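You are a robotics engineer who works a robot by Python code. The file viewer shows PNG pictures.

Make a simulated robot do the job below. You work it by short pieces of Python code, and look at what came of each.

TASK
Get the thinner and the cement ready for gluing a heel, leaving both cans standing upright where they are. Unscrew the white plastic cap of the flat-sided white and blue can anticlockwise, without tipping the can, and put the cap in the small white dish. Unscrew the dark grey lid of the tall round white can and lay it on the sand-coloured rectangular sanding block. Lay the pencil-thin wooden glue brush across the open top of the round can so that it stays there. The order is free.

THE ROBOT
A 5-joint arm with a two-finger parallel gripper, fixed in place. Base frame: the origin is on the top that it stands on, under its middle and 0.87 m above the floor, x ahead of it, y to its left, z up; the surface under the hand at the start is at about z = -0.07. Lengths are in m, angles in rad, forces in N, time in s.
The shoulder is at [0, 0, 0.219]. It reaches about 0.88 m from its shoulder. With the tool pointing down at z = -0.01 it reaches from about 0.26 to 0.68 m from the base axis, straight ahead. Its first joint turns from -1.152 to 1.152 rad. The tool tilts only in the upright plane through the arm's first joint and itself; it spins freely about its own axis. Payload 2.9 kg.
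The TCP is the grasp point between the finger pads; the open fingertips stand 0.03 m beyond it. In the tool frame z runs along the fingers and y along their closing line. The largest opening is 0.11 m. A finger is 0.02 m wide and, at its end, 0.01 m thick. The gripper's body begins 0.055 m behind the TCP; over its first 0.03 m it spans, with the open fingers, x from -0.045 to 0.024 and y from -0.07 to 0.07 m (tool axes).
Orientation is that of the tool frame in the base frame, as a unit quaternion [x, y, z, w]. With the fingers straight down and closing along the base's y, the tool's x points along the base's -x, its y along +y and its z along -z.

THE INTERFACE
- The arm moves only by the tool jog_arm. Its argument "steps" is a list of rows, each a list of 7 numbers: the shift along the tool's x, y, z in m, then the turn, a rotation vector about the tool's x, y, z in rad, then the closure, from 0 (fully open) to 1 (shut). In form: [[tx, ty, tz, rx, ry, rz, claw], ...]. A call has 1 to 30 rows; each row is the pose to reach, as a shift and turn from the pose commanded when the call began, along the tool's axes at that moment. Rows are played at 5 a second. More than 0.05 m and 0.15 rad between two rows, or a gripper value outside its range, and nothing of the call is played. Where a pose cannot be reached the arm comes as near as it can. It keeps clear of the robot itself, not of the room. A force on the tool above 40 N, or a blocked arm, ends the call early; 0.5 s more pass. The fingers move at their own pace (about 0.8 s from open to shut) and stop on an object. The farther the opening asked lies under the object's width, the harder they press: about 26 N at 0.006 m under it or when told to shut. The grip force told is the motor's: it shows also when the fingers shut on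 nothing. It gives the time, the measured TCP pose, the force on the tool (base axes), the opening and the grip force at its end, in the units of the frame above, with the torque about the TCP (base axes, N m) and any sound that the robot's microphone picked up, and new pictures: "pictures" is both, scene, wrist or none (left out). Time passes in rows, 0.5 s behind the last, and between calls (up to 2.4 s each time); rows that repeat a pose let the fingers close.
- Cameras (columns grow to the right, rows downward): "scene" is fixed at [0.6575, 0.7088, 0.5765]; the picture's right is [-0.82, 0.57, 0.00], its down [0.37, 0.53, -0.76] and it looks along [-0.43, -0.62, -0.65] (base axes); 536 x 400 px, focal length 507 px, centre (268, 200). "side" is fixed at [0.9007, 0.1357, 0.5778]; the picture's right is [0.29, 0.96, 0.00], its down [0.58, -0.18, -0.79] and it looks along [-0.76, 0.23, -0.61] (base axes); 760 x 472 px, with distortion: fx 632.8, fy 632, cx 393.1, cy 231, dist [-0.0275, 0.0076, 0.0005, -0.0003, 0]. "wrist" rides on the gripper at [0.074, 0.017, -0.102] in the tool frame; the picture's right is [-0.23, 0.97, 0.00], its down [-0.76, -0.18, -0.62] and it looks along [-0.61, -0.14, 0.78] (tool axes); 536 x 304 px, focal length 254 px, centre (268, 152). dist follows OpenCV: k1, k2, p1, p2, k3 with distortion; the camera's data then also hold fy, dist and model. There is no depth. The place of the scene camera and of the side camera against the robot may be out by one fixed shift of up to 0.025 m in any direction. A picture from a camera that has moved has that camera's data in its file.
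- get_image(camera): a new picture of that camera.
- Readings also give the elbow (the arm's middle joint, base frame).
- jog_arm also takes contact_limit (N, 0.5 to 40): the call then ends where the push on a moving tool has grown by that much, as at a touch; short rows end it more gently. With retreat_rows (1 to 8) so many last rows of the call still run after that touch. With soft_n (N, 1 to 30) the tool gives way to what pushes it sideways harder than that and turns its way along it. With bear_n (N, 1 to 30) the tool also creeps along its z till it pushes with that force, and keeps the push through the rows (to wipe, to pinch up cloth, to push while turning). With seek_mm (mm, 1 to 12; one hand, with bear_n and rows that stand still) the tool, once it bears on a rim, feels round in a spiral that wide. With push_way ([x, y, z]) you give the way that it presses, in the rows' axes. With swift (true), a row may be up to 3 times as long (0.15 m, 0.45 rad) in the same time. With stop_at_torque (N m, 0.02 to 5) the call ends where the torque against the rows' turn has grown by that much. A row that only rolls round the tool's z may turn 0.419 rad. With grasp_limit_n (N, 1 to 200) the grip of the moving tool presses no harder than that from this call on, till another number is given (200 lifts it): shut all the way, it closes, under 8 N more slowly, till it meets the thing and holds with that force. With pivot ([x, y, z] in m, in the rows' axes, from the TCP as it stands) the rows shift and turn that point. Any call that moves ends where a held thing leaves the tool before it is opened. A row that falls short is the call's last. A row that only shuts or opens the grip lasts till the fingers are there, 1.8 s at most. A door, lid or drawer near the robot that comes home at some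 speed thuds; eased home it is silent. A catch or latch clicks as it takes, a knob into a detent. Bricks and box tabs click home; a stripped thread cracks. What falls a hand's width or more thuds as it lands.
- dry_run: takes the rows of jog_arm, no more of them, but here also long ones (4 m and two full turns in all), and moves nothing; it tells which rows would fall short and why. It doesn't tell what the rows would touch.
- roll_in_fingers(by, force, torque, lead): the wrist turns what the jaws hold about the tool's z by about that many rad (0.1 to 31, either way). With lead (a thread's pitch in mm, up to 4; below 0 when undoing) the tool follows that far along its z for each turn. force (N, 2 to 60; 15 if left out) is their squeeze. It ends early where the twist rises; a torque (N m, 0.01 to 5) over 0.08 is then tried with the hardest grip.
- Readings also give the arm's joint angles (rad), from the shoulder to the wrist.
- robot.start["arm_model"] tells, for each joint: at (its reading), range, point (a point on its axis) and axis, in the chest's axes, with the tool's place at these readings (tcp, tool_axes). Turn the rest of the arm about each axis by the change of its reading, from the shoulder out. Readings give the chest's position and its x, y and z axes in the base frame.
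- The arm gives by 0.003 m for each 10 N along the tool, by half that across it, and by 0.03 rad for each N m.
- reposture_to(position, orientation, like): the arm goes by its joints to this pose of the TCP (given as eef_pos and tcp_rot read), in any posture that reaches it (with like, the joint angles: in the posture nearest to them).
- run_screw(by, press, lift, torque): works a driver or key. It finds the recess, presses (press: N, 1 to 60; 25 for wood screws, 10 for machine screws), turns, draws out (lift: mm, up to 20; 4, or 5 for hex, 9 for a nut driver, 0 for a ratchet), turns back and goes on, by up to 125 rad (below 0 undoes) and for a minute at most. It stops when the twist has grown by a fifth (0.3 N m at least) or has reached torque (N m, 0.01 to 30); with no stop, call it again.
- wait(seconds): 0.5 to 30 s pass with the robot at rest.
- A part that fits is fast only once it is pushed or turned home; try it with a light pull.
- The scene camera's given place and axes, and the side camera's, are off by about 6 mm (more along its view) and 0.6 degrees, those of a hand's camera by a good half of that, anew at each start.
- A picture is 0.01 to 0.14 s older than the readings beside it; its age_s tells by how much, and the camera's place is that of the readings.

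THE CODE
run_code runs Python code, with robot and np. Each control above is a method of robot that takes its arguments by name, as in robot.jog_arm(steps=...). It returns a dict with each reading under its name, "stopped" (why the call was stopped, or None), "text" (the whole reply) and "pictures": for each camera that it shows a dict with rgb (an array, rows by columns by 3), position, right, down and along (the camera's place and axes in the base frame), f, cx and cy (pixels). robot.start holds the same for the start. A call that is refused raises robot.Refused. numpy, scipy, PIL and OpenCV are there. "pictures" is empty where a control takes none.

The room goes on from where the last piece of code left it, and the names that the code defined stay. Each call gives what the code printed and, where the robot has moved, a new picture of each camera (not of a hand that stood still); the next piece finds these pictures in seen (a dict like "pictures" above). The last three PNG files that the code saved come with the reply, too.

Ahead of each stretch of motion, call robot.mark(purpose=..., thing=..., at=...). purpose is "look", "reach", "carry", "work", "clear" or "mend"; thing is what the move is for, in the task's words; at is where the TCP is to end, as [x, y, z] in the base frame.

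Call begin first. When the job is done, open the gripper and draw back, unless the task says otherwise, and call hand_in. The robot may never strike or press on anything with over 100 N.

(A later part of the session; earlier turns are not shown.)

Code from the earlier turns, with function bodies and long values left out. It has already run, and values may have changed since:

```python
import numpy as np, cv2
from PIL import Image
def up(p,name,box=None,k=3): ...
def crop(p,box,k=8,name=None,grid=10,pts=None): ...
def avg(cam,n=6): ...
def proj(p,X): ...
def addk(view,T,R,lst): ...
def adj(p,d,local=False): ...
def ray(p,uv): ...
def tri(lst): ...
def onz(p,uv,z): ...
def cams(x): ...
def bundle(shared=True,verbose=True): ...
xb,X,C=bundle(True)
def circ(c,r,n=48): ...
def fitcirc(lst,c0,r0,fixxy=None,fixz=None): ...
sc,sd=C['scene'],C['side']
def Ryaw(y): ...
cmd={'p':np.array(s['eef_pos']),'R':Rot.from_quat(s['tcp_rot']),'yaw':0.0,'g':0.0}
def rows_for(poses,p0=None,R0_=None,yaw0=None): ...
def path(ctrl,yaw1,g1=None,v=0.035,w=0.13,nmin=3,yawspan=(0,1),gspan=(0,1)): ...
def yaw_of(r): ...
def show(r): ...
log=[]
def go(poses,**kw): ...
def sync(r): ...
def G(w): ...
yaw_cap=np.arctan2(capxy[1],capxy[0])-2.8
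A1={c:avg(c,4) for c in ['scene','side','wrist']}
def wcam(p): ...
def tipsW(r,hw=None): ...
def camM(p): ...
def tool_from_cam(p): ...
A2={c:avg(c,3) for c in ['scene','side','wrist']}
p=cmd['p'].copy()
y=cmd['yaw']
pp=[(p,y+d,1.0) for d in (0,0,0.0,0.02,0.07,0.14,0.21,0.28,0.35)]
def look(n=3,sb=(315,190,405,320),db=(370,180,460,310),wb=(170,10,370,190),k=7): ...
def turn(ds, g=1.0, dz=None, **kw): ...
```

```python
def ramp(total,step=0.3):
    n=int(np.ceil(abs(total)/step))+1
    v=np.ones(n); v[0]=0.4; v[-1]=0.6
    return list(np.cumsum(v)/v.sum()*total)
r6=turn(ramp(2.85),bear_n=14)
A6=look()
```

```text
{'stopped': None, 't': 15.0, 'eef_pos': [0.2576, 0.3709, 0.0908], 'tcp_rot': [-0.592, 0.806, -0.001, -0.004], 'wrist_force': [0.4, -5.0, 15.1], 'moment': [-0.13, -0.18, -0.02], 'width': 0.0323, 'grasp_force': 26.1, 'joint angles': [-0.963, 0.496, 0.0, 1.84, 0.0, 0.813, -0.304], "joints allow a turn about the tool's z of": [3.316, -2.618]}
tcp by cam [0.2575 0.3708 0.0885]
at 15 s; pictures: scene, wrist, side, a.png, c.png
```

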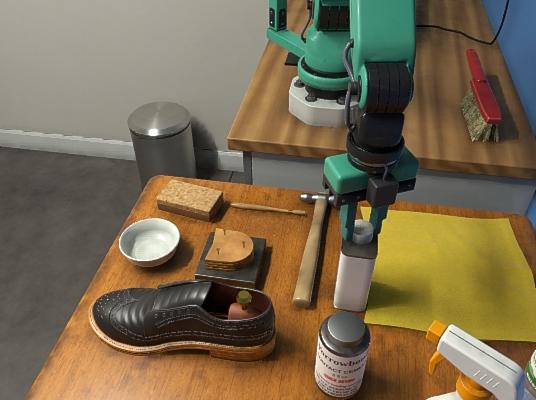

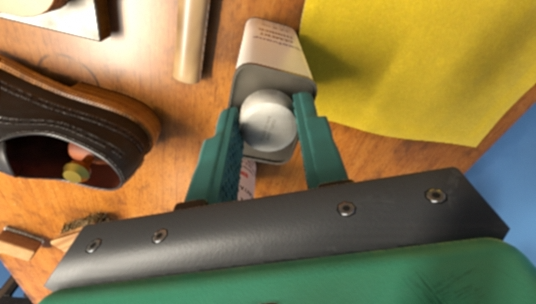

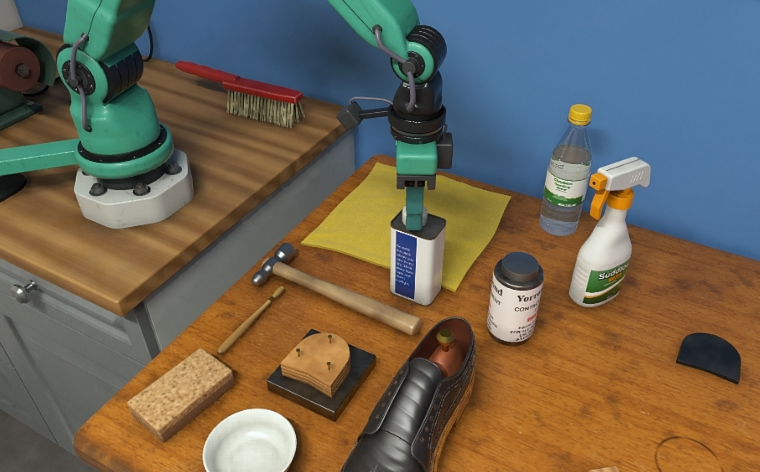

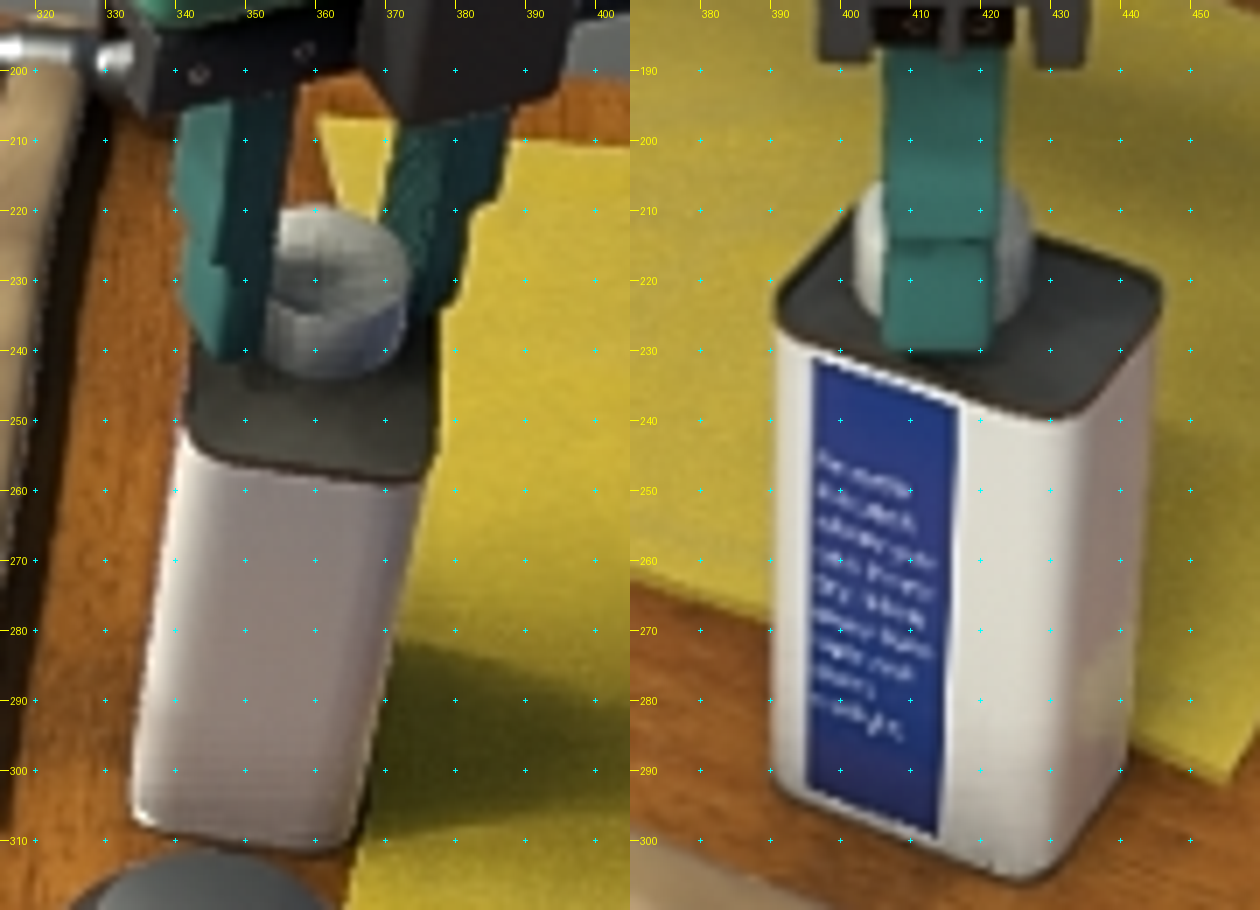

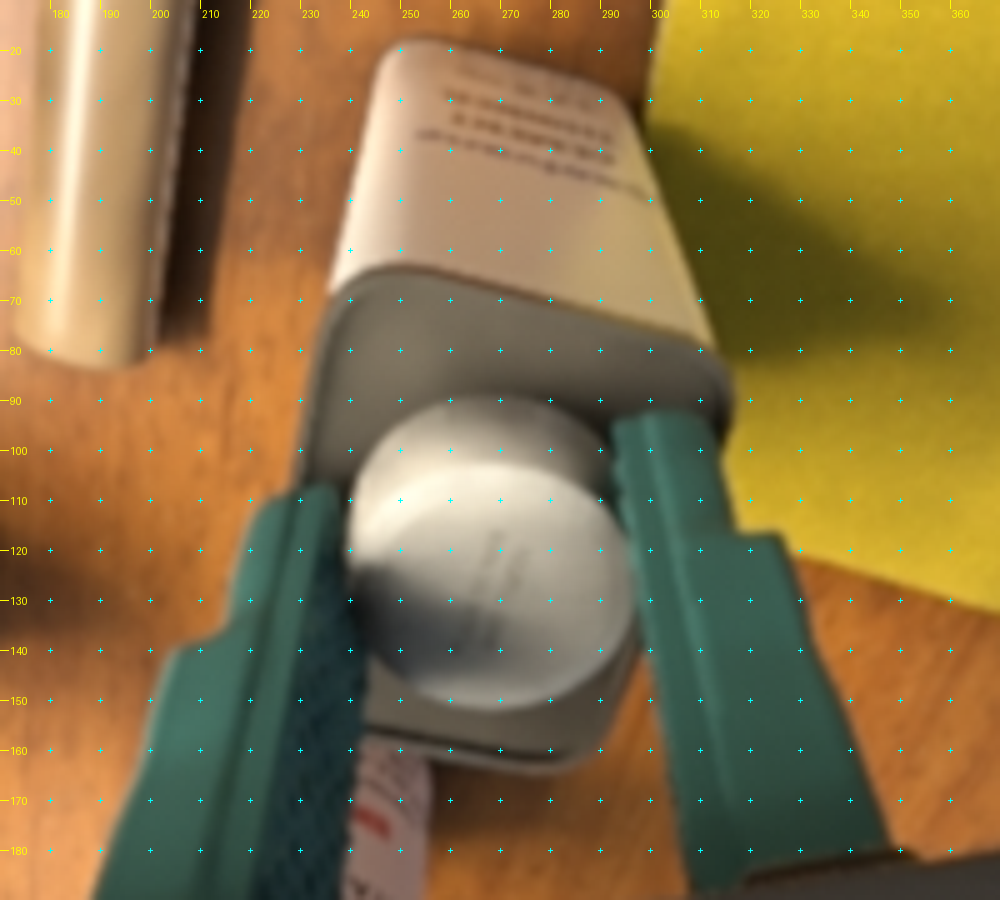

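```python
r7=turn(ramp(2.58),bear_n=3)
A7=look()
```

```text
{'stopped': None, 't': 17.7, 'eef_pos': [0.2575, 0.3721, 0.0899], 'tcp_rot': [0.939, 0.344, 0.001, -0.001], 'wrist_force': [-0.7, 2.2, 5.6], 'moment': [0.07, 0.12, -0.02], 'width': 0.0323, 'grasp_force': 25.3, 'joint angles': [-0.965, 0.492, 0.0, 1.84, 0.0, 0.81, -2.88], "joints allow a turn about the tool's z of": [5.76, 0.0]}
tcp by cam [0.2574 0.3702 0.0898]
at 18 s; pictures: scene, wrist, side, a.png, c.png
```

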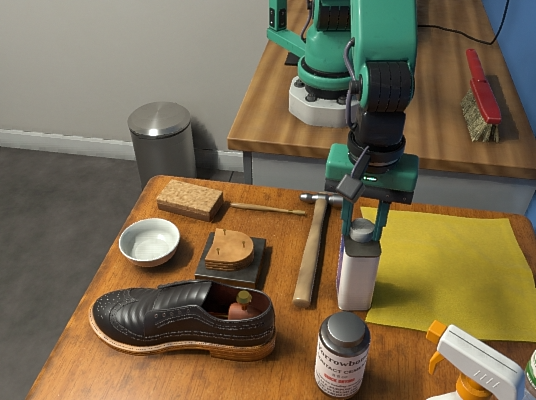

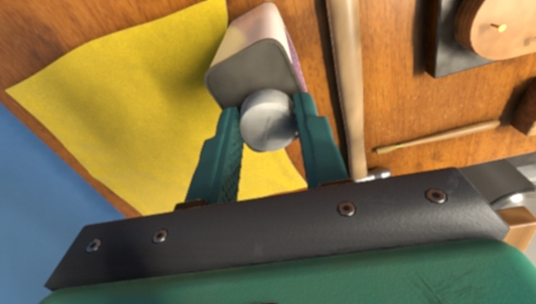

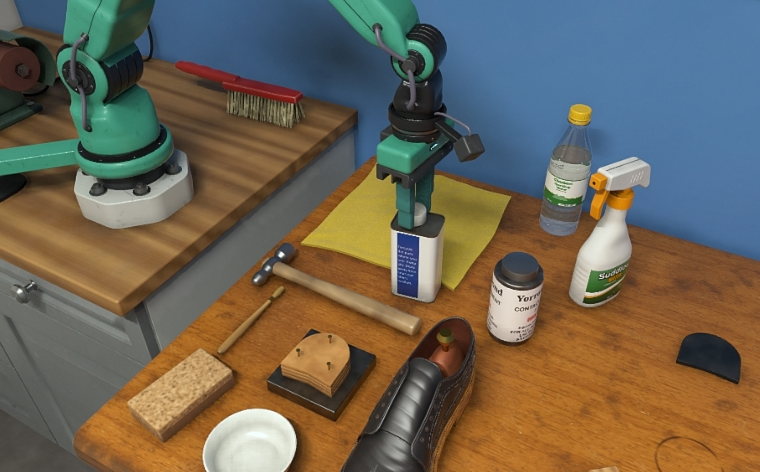

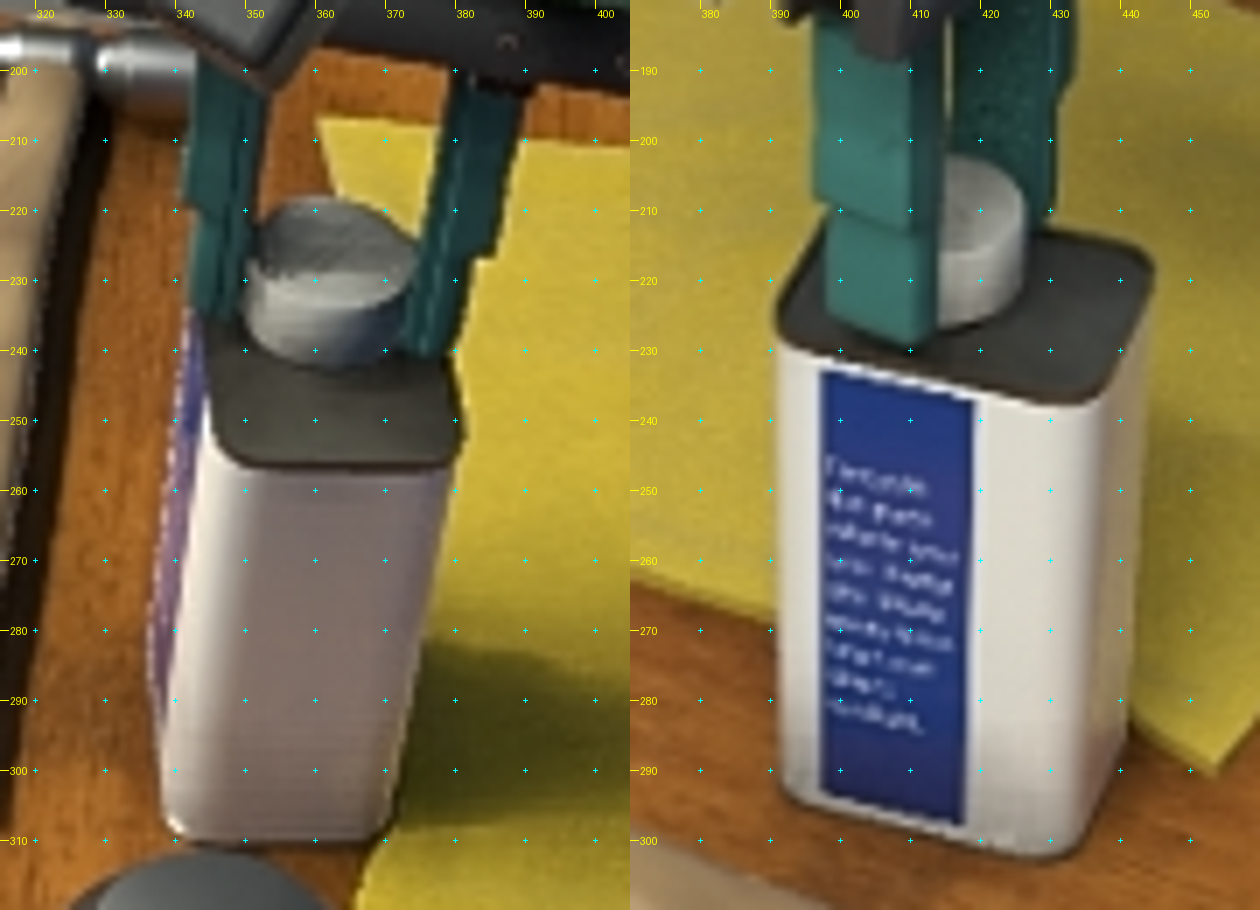

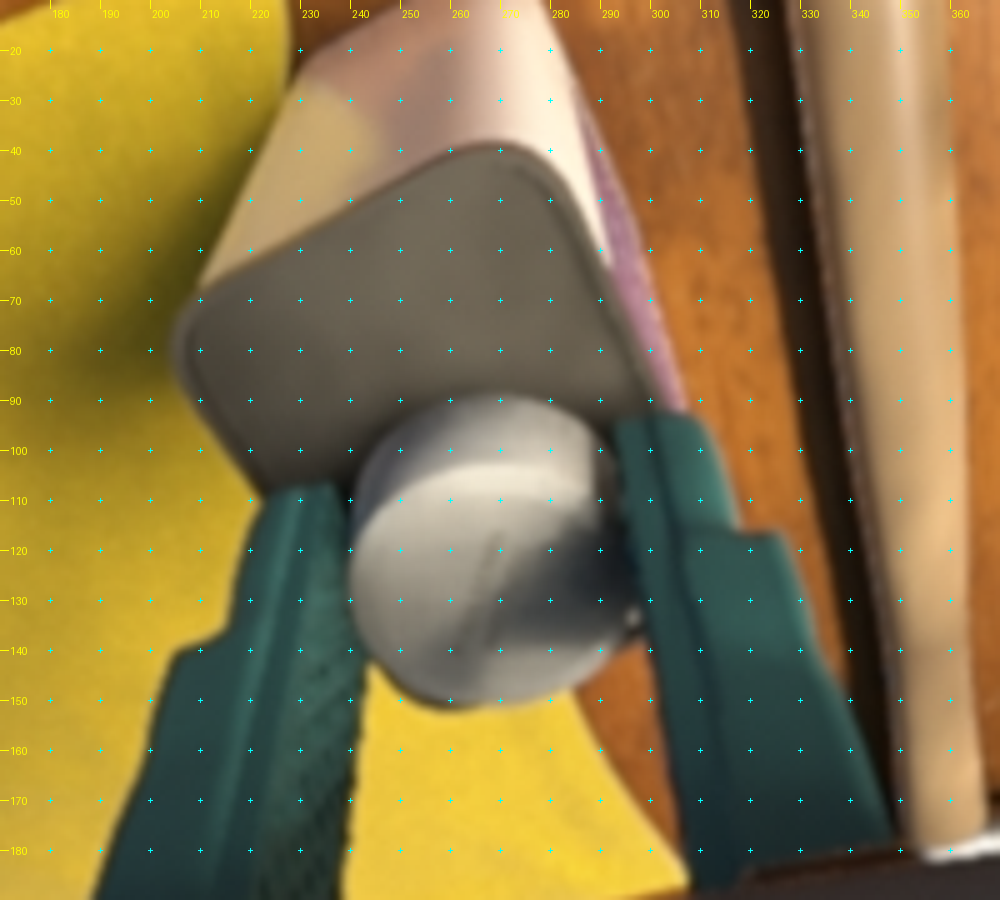

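```python
r8=turn([0,0,0,0],dz=[0.002,0.0045,0.0045,0.0045])
A8=look()
```

```text
{'stopped': None, 't': 18.8, 'eef_pos': [0.2584, 0.371, 0.0912], 'tcp_rot': [0.937, 0.349, -0.002, 0.002], 'wrist_force': [0.5, -0.3, -3.2], 'mean force': [0.19, -0.2, -3.19], 'moment': [-0.03, -0.02, -0.04], 'width': 0.0323, 'grasp_force': 25.8, 'joint angles': [-0.965, 0.492, 0.0, 1.836, 0.0, 0.819, -2.889], "joints allow a turn about the tool's z of": [5.76, 0.0]}
tcp by cam [0.2576 0.3711 0.0921]
at 19 s; pictures: scene, wrist, side, a.png, c.png
```

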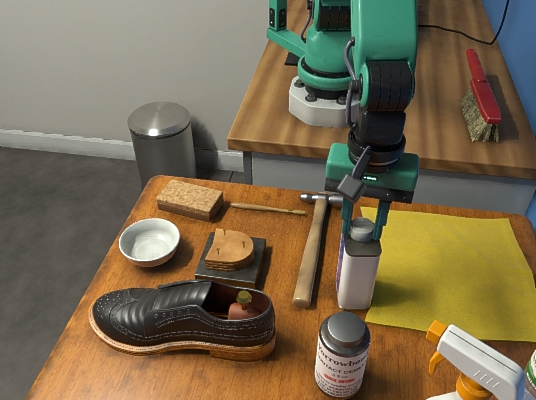

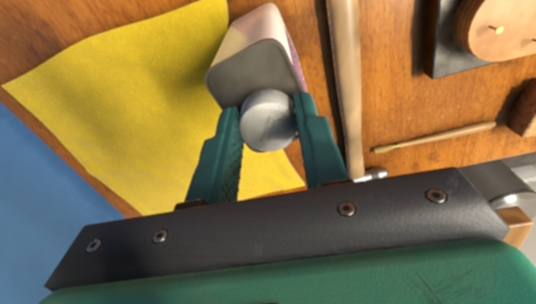

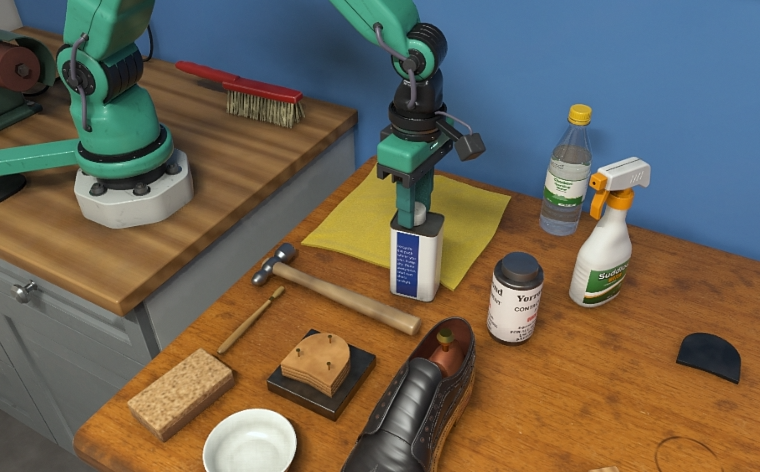

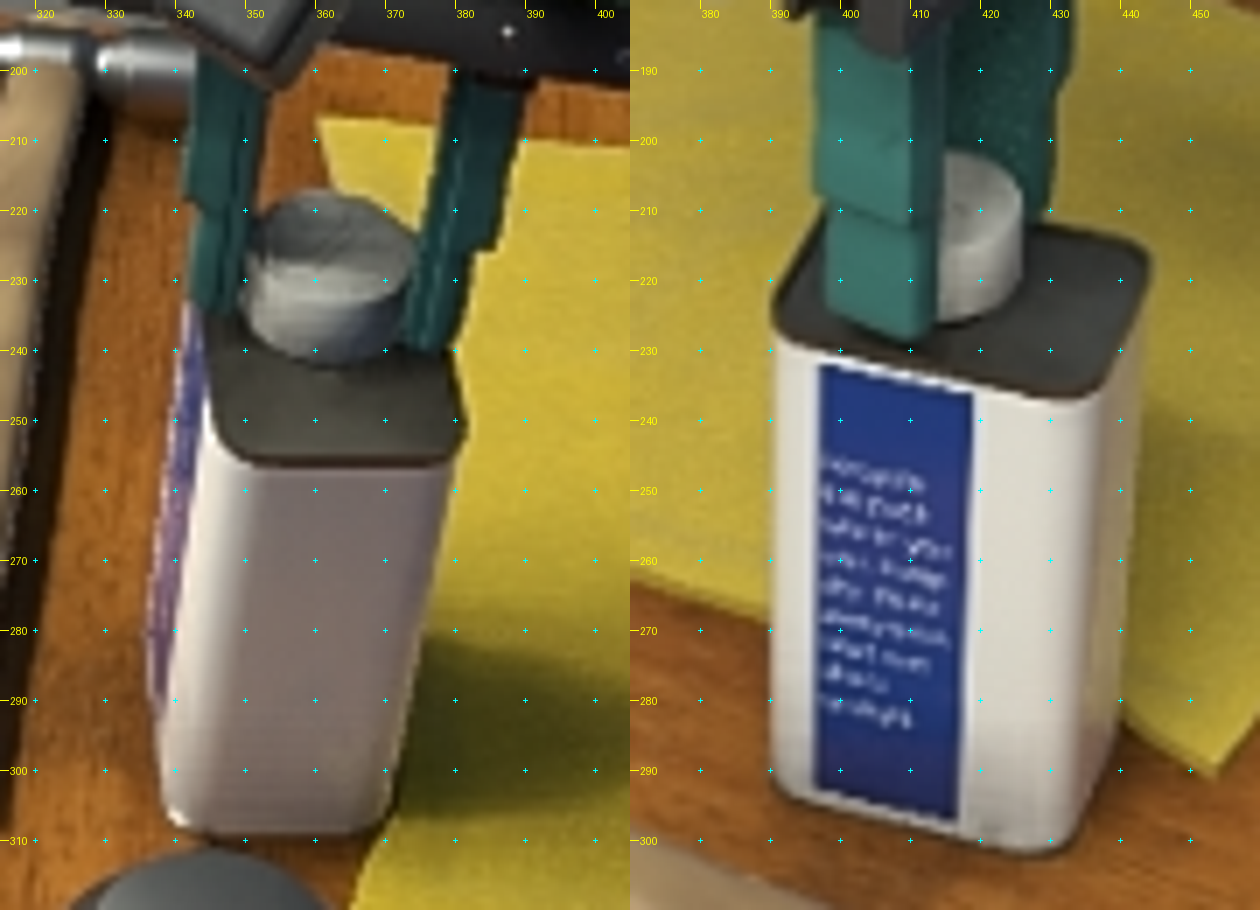

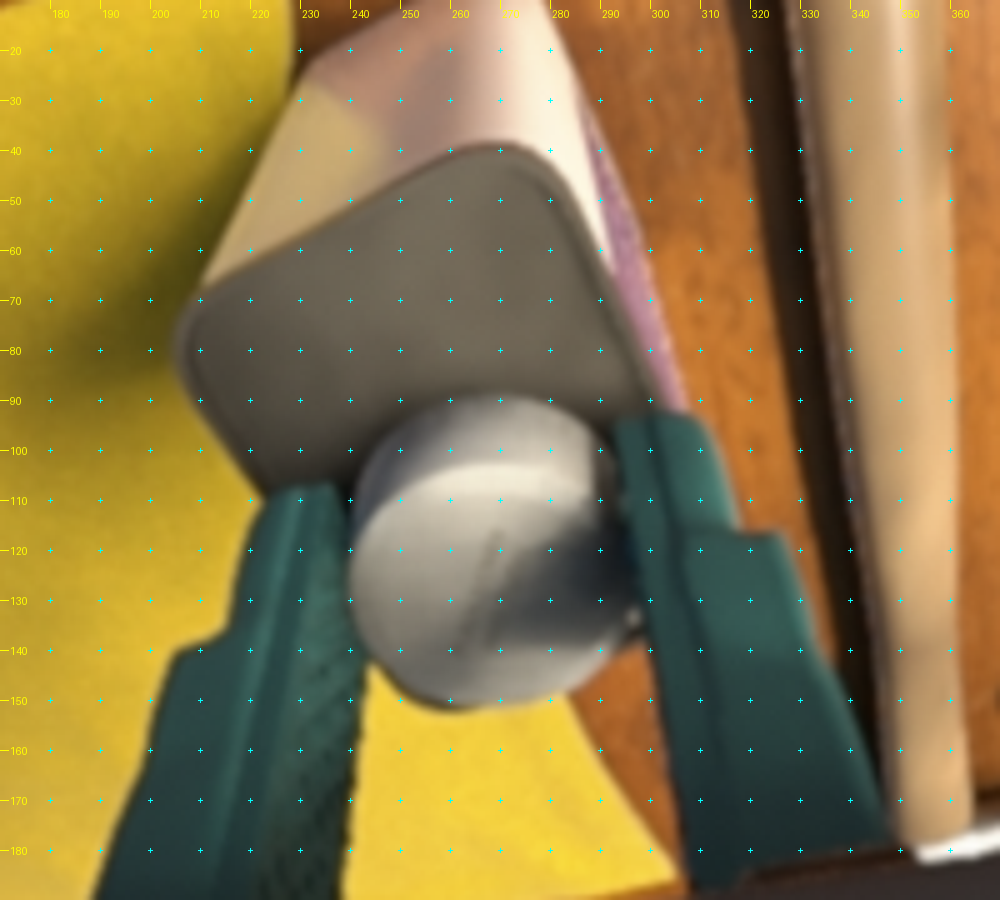

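```python
ds=[-0.1,-0.22,-0.23,-0.23,-0.23]+[-0.23+d for d in ramp(-5.5,0.4)]
dz=[0,0,-0.0015,-0.003,-0.003]+[-0.003]*(len(ds)-5)
gs=[1,1,1,1]+[G(0.047)]*(len(ds)-4)
d=robot.dry_run(steps=[[0,0,-float(z),0,0,-float(a),float(gg)] for a,z,gg in zip(ds,dz,gs)]); print(len(ds),d['text'])
if 'every row is in reach' in d['text']:
    robot.mark(purpose='work',thing='white plastic cap of the flat-sided can',at=[0.258,0.371,0.090])
    r9=turn(ds,gs,dz)
    A9=look()
```

```text
20 every row is in reach
{'stopped': None, 't': 23.9, 'eef_pos': [0.2573, 0.3715, 0.0917], 'tcp_rot': [0.807, 0.59, -0.001, 0.001], 'wrist_force': [0.0, 0.6, 0.2], 'moment': [0.02, 0.0, -0.01], 'width': 0.0475, 'grasp_force': 0.1, 'joint angles': [-0.963, 0.492, 0.0, 1.84, 0.0, 0.813, 2.843], "joints allow a turn about the tool's z of": [0.175, -5.76]}
tcp by cam [0.2579 0.3693 0.091 ]
at 24 s; pictures: scene, wrist, side, a.png, c.png
```

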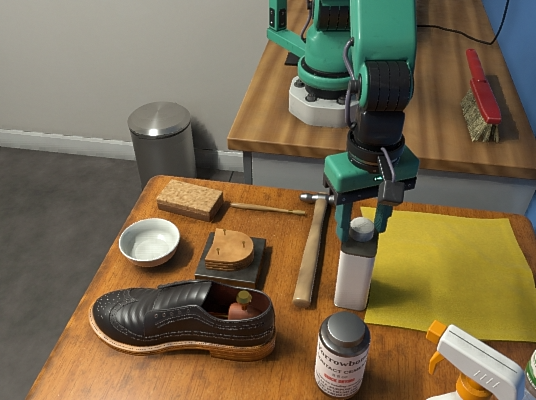

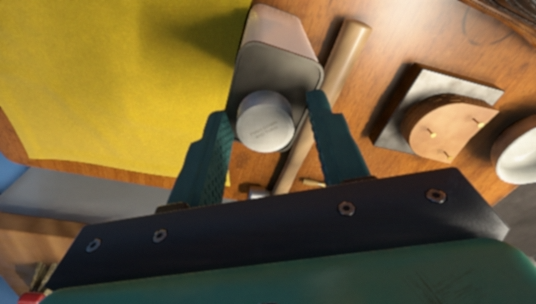

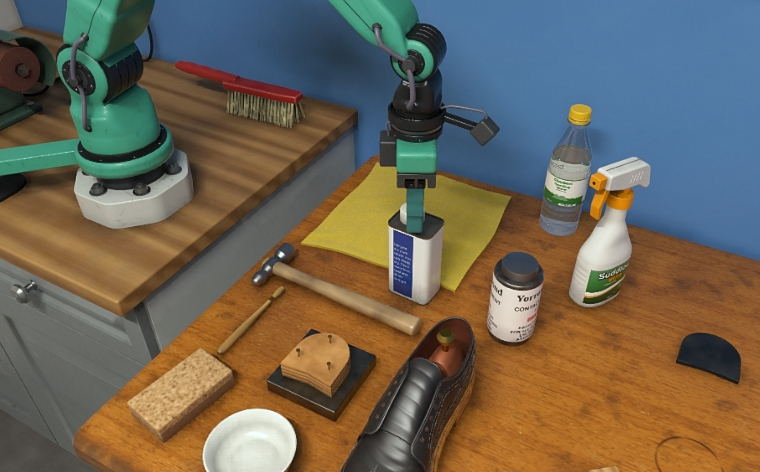

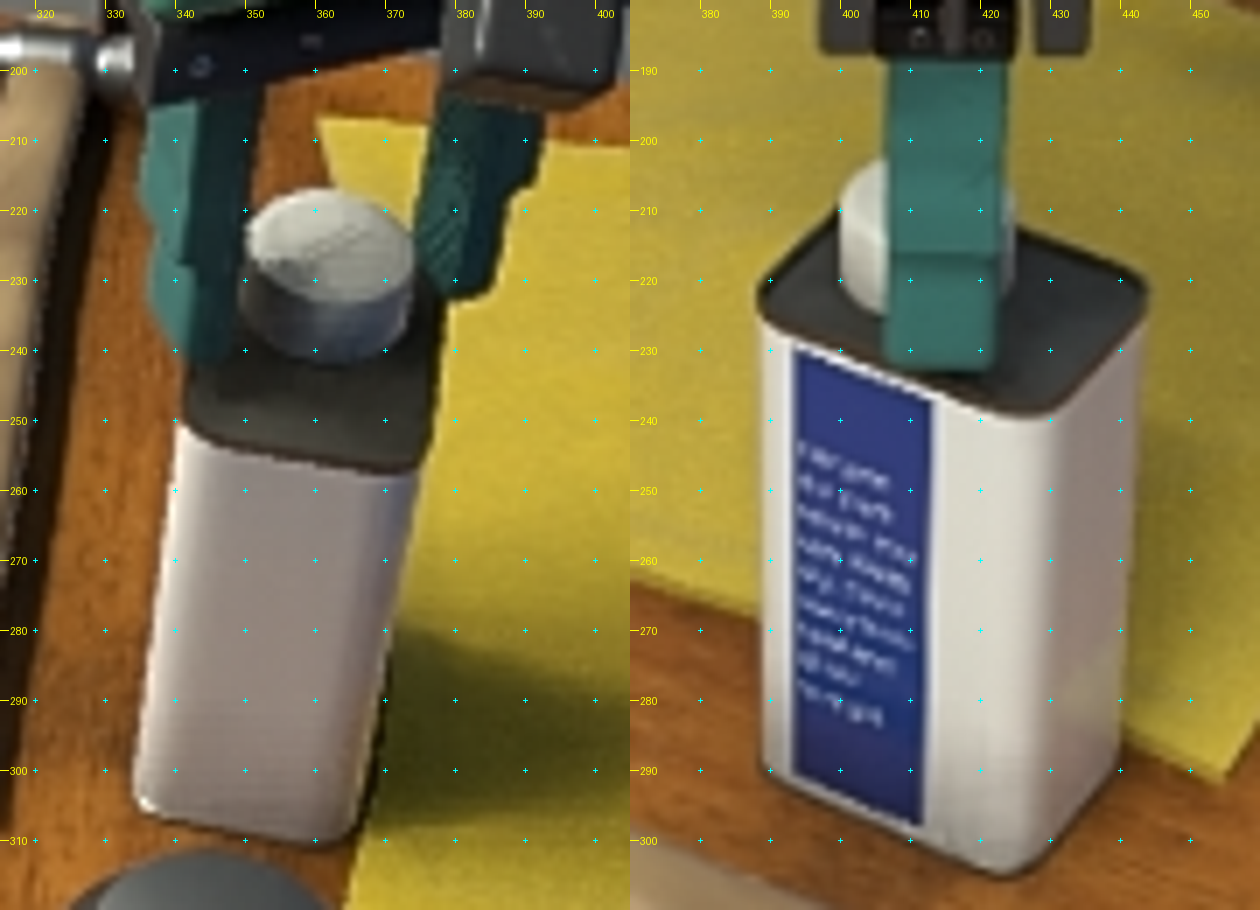

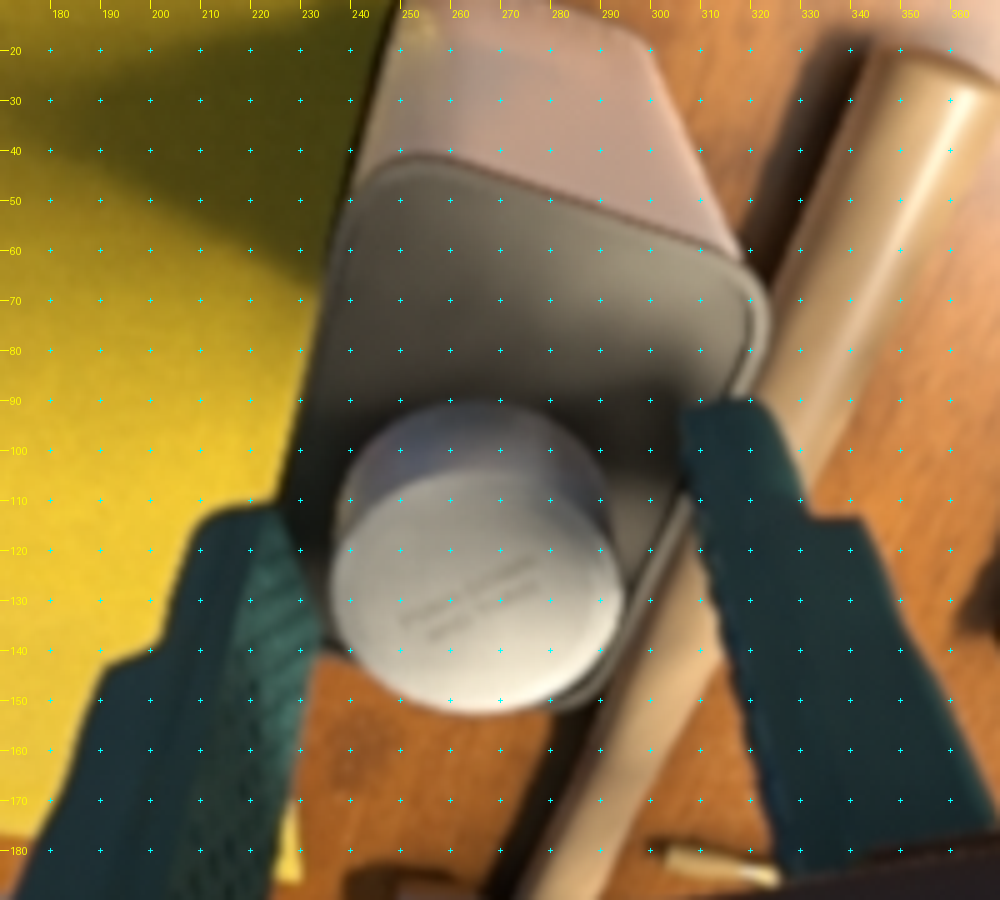

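```python
r=robot.jog_arm(steps=[[-0.002,-0.0016,0,0,0,0,G(0.042)],[-0.002,-0.0016,0,0,0,0,1]]); show(r); sync(r); cmd['g']=1
print(tool_from_cam(robot.get_image(camera='wrist')['pictures']['wrist'])[0])
r10=turn(ramp(3.0),bear_n=9)
A10=look()
```

```text
{'stopped': None, 't': 25.0, 'eef_pos': [0.2561, 0.3697, 0.0893], 'tcp_rot': [0.808, 0.59, -0.001, 0.001], 'wrist_force': [0.8, -0.3, 0.8], 'moment': [-0.1, -0.18, -0.01], 'width': 0.0325, 'grasp_force': 25.4, 'joint angles': [-0.967, 0.487, 0.0, 1.85, 0.0, 0.806, 2.848], "joints allow a turn about the tool's z of": [0.175, -5.76]}
[0.2549 0.37   0.0902]
{'stopped': None, 't': 28.2, 'eef_pos': [0.2564, 0.3697, 0.0898], 'tcp_rot': [-0.53, 0.848, 0.0, 0.001], 'wrist_force': [0.1, -0.2, 9.2], 'moment': [0.03, 0.13, -0.06], 'width': 0.0325, 'grasp_force': 25.4, 'joint angles': [-0.965, 0.485, 0.0, 1.852, 0.0, 0.803, -0.152], "joints allow a turn about the tool's z of": [3.142, -2.793]}
tcp by cam [0.2553 0.37   0.0911]
at 28 s; pictures: scene, wrist, side, a.png, c.png
```

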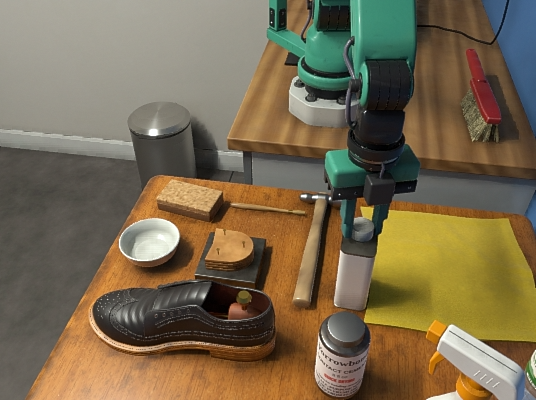

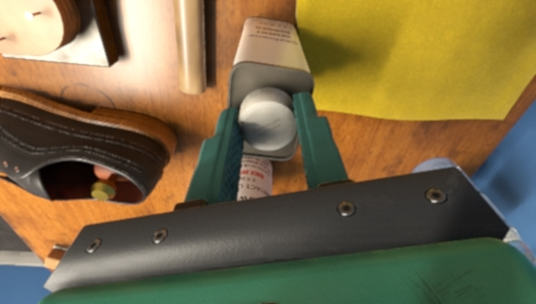

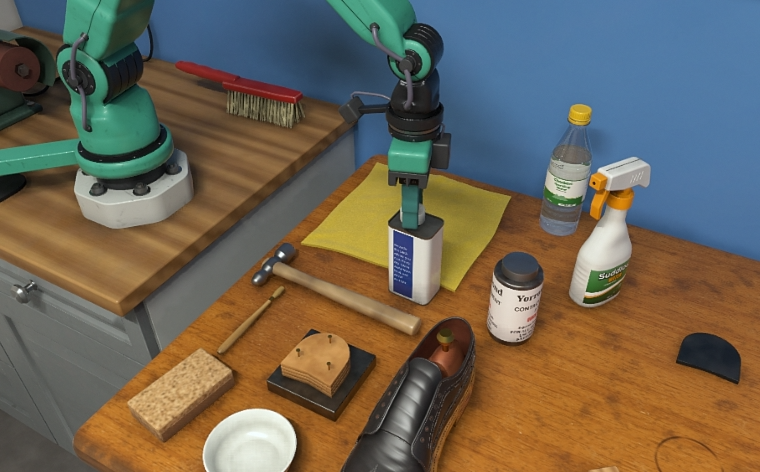

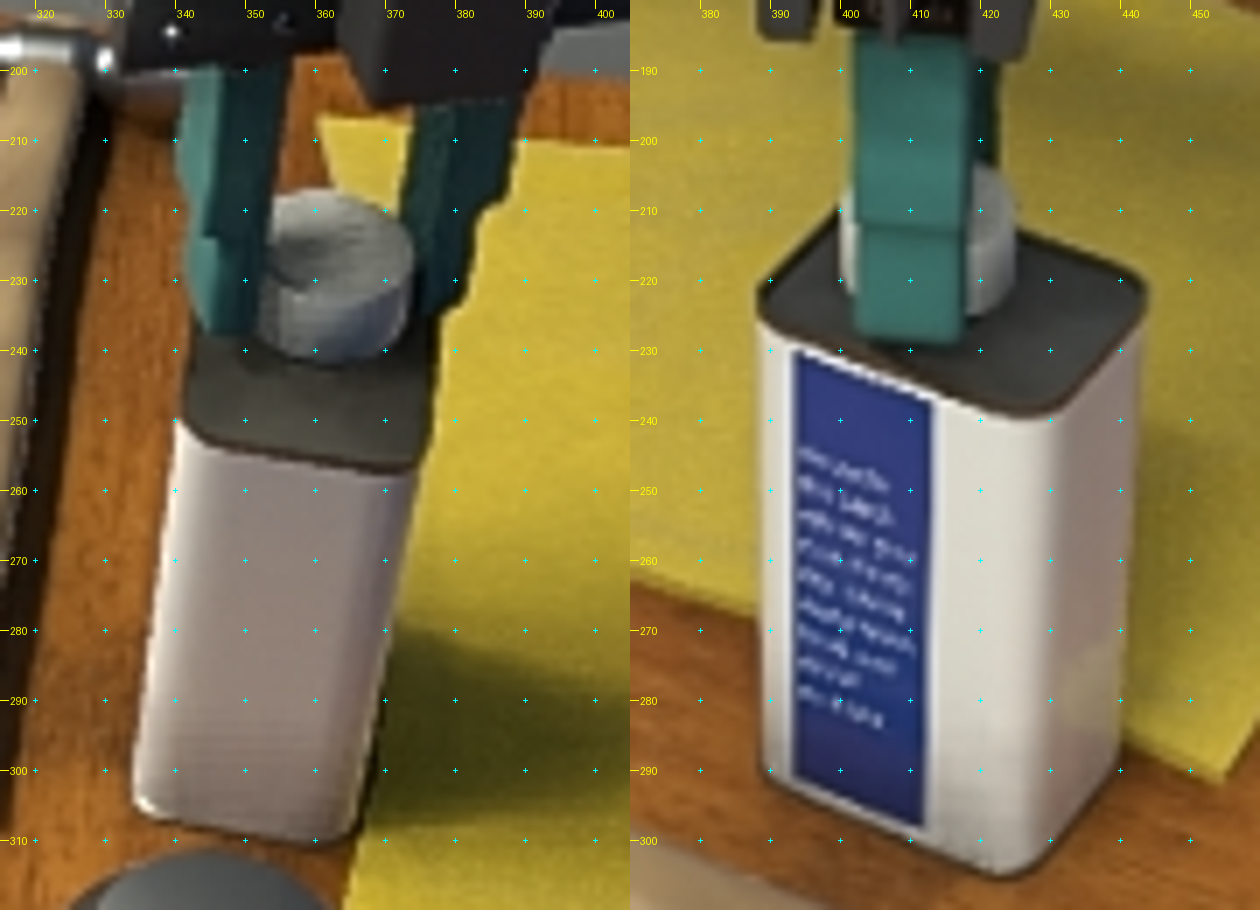

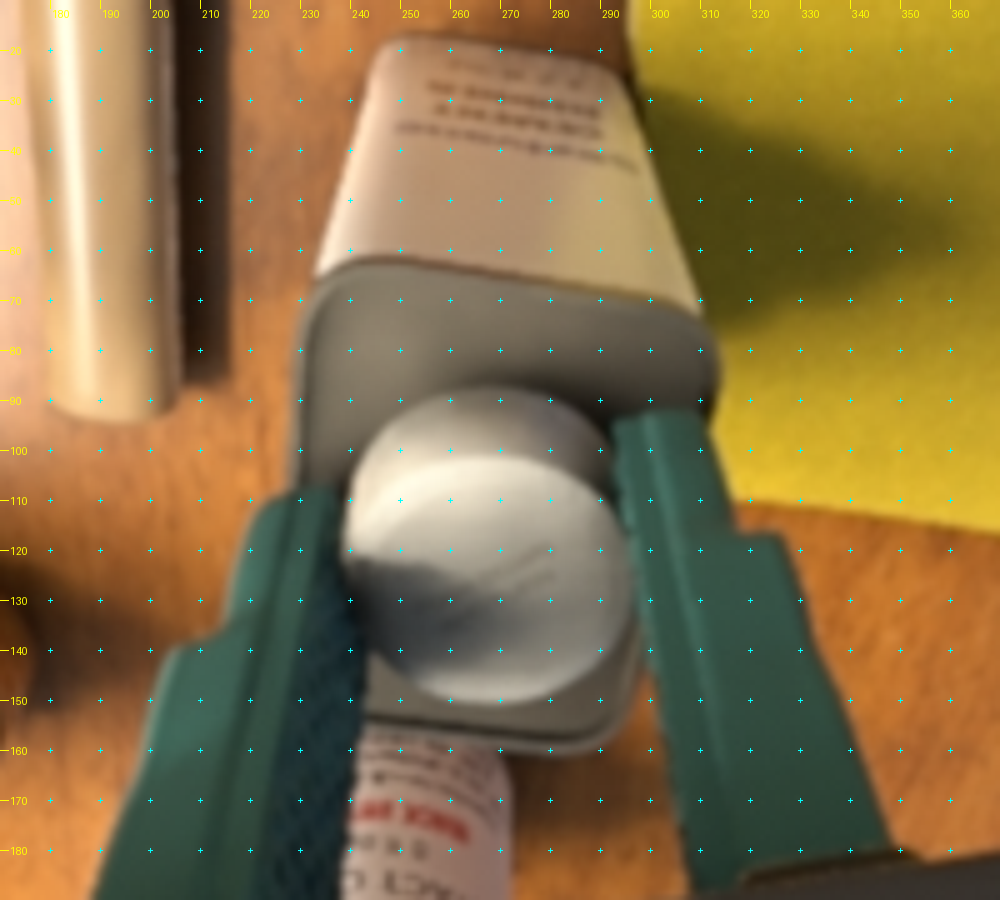

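```python
r11=turn([0,0,0,0],dz=[0.003,0.0065,0.0065,0.0065])
A11=look()
```

```text
{'stopped': None, 't': 29.0, 'eef_pos': [0.2559, 0.369, 0.0926], 'tcp_rot': [-0.531, 0.847, 0.001, 0.0], 'wrist_force': [0.7, -0.1, -0.5], 'mean force': [-0.41, 0.56, 0.14], 'moment': [-0.02, -0.02, 0.03], 'width': 0.0325, 'grasp_force': 24.8, 'joint angles': [-0.965, 0.482, 0.0, 1.85, 0.0, 0.808, -0.155], "joints allow a turn about the tool's z of": [3.142, -2.793]}
tcp by cam [0.2553 0.3693 0.0923]
at 29 s; pictures: scene, wrist, side, a.png, c.png
```

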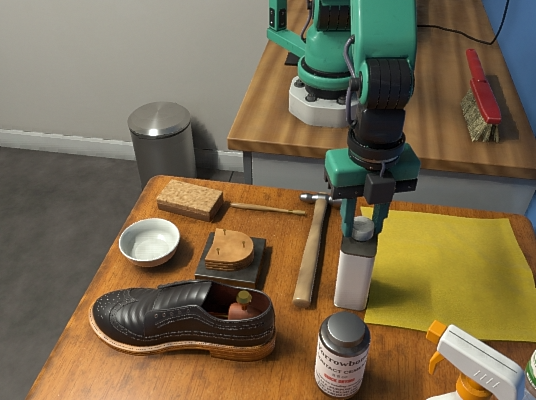

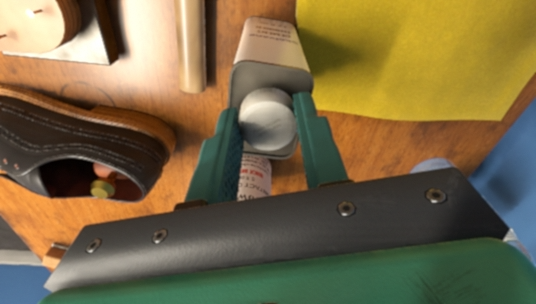

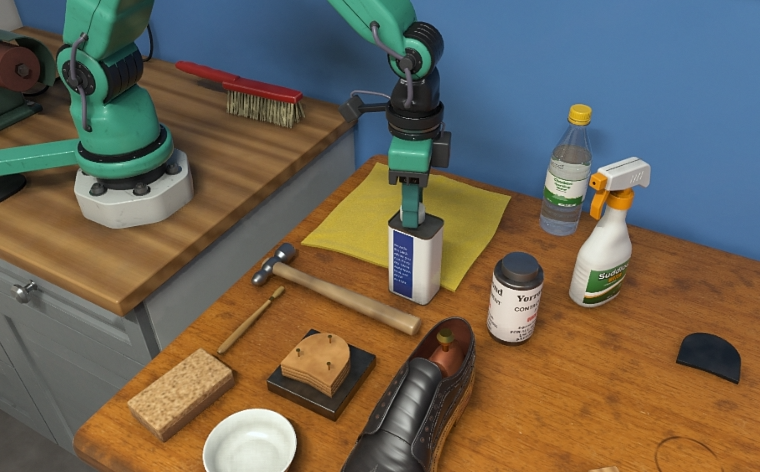

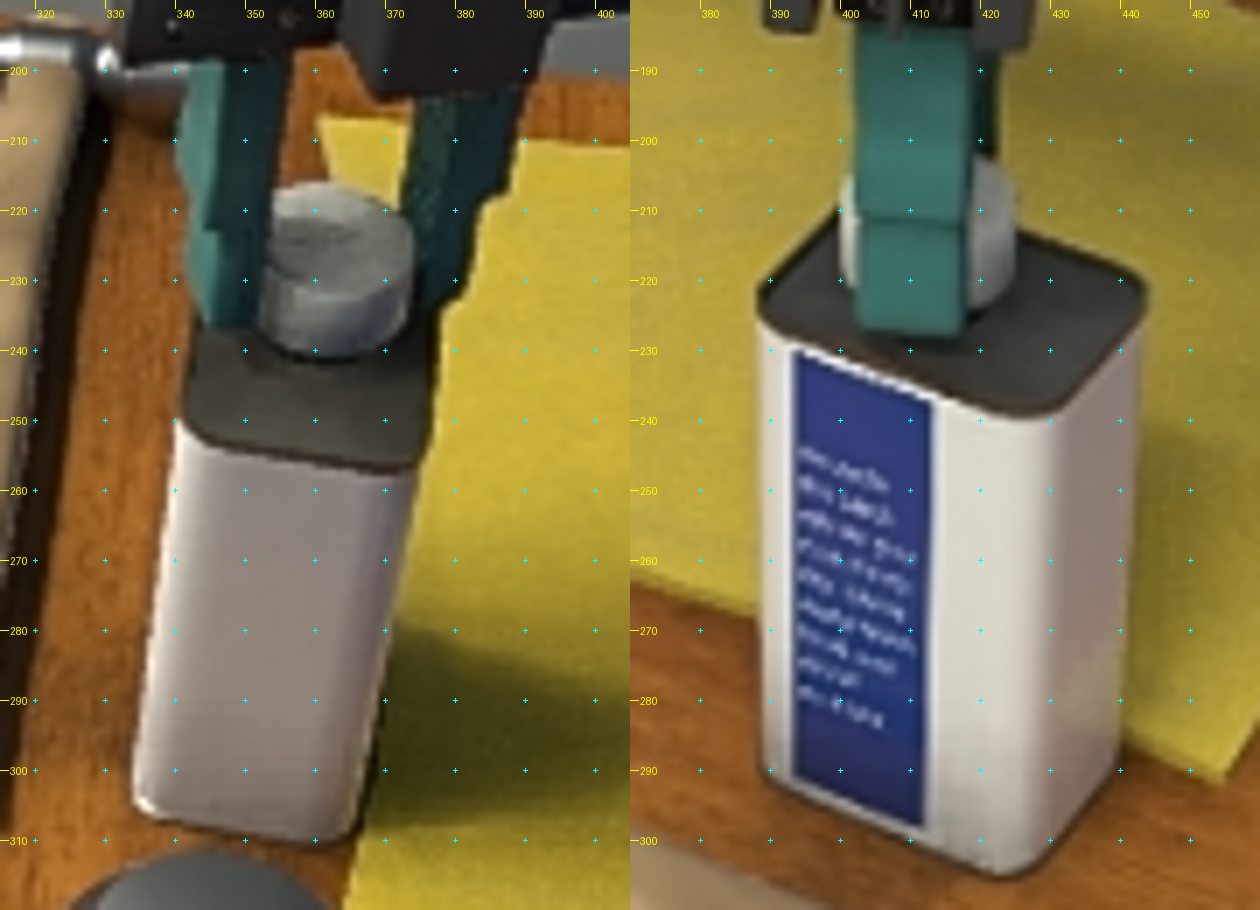

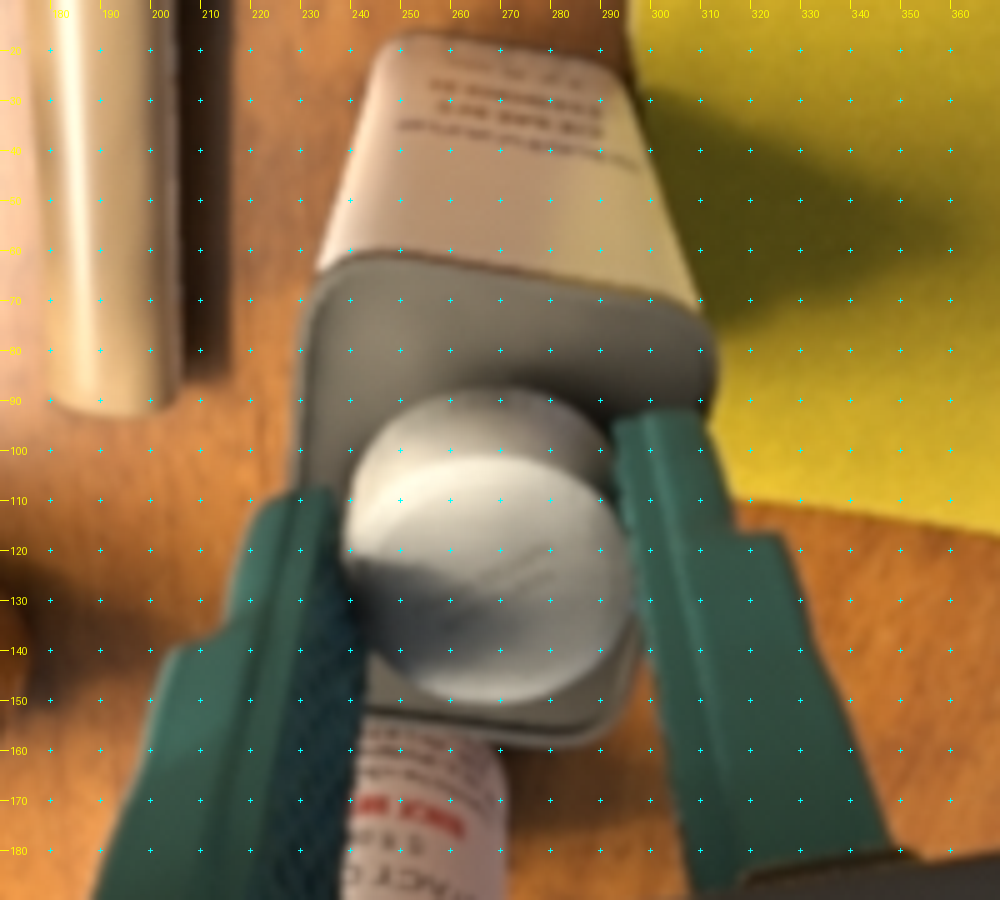

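```python
w1=wcam(A1['wrist'])
dish,e=fitcirc([(sc,[(118.7,243),(155,217.7),(180,235),(145,261.5),(130,225.7),(126,256)]),(sd,[(202.5,455),(257,408),(297,442),(220,422),(285,417.5)]),(C['w0'],[(184.5,121),(210,100),(242.5,127),(217,149.5)]),(w1,[(475,163),(497,178.3),(500,129),(530,116.5)])],[.48,.116,-.03],.05)
print(dish,e)
robot.mark(purpose='carry',thing='white plastic cap, to the small white dish',at=[float(dish[0]),float(dish[1]),-0.028])
r12=turn([0,0,0],dz=[0.005,0.014,0.026])
if r12['stopped'] is None and r12['wrist_force'][2]>-1.7:
    p=cmd['p']
    pp=path([[p[0]+0.01,p[1]-0.01,0.145],[dish[0],dish[1],0.10],[dish[0],dish[1],-0.012]],-0.4,v=0.04)
    print(len(pp)); r13=go(pp)
A13=look(sb=(105,190,195,280),db=(195,372,305,472),wb=(150,10,390,200),k=7)
```

```text
[ 0.4795  0.1155 -0.0332  0.0502] 1.4357977106704278
{'stopped': None, 't': 30.1, 'eef_pos': [0.2557, 0.3692, 0.1172], 'tcp_rot': [-0.531, 0.847, 0.001, 0.001], 'wrist_force': [0.8, 0.0, 0.0], 'moment': [0.01, 0.01, 0.01], 'width': 0.0325, 'grasp_force': 25.7, 'joint angles': [-0.965, 0.435, 0.0, 1.831, 0.0, 0.874, -0.155], "joints allow a turn about the tool's z of": [3.142, -2.793]}
14
{'stopped': None, 't': 33.4, 'eef_pos': [0.4778, 0.1146, -0.0103], 'tcp_rot': [0.197, 0.98, -0.001, -0.003], 'wrist_force': [0.6, -0.4, 0.9], 'moment': [-0.03, 0.02, 0.01], 'width': 0.0325, 'grasp_force': 25.4, 'joint angles': [-0.236, 0.78, 0.0, 1.693, 0.0, 0.675, 0.635], "joints allow a turn about the tool's z of": [2.269, -3.491]}
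tcp by cam [ 0.4781  0.1144 -0.0091]
at 33 s; pictures: scene, wrist, side, a.png, c.png
```

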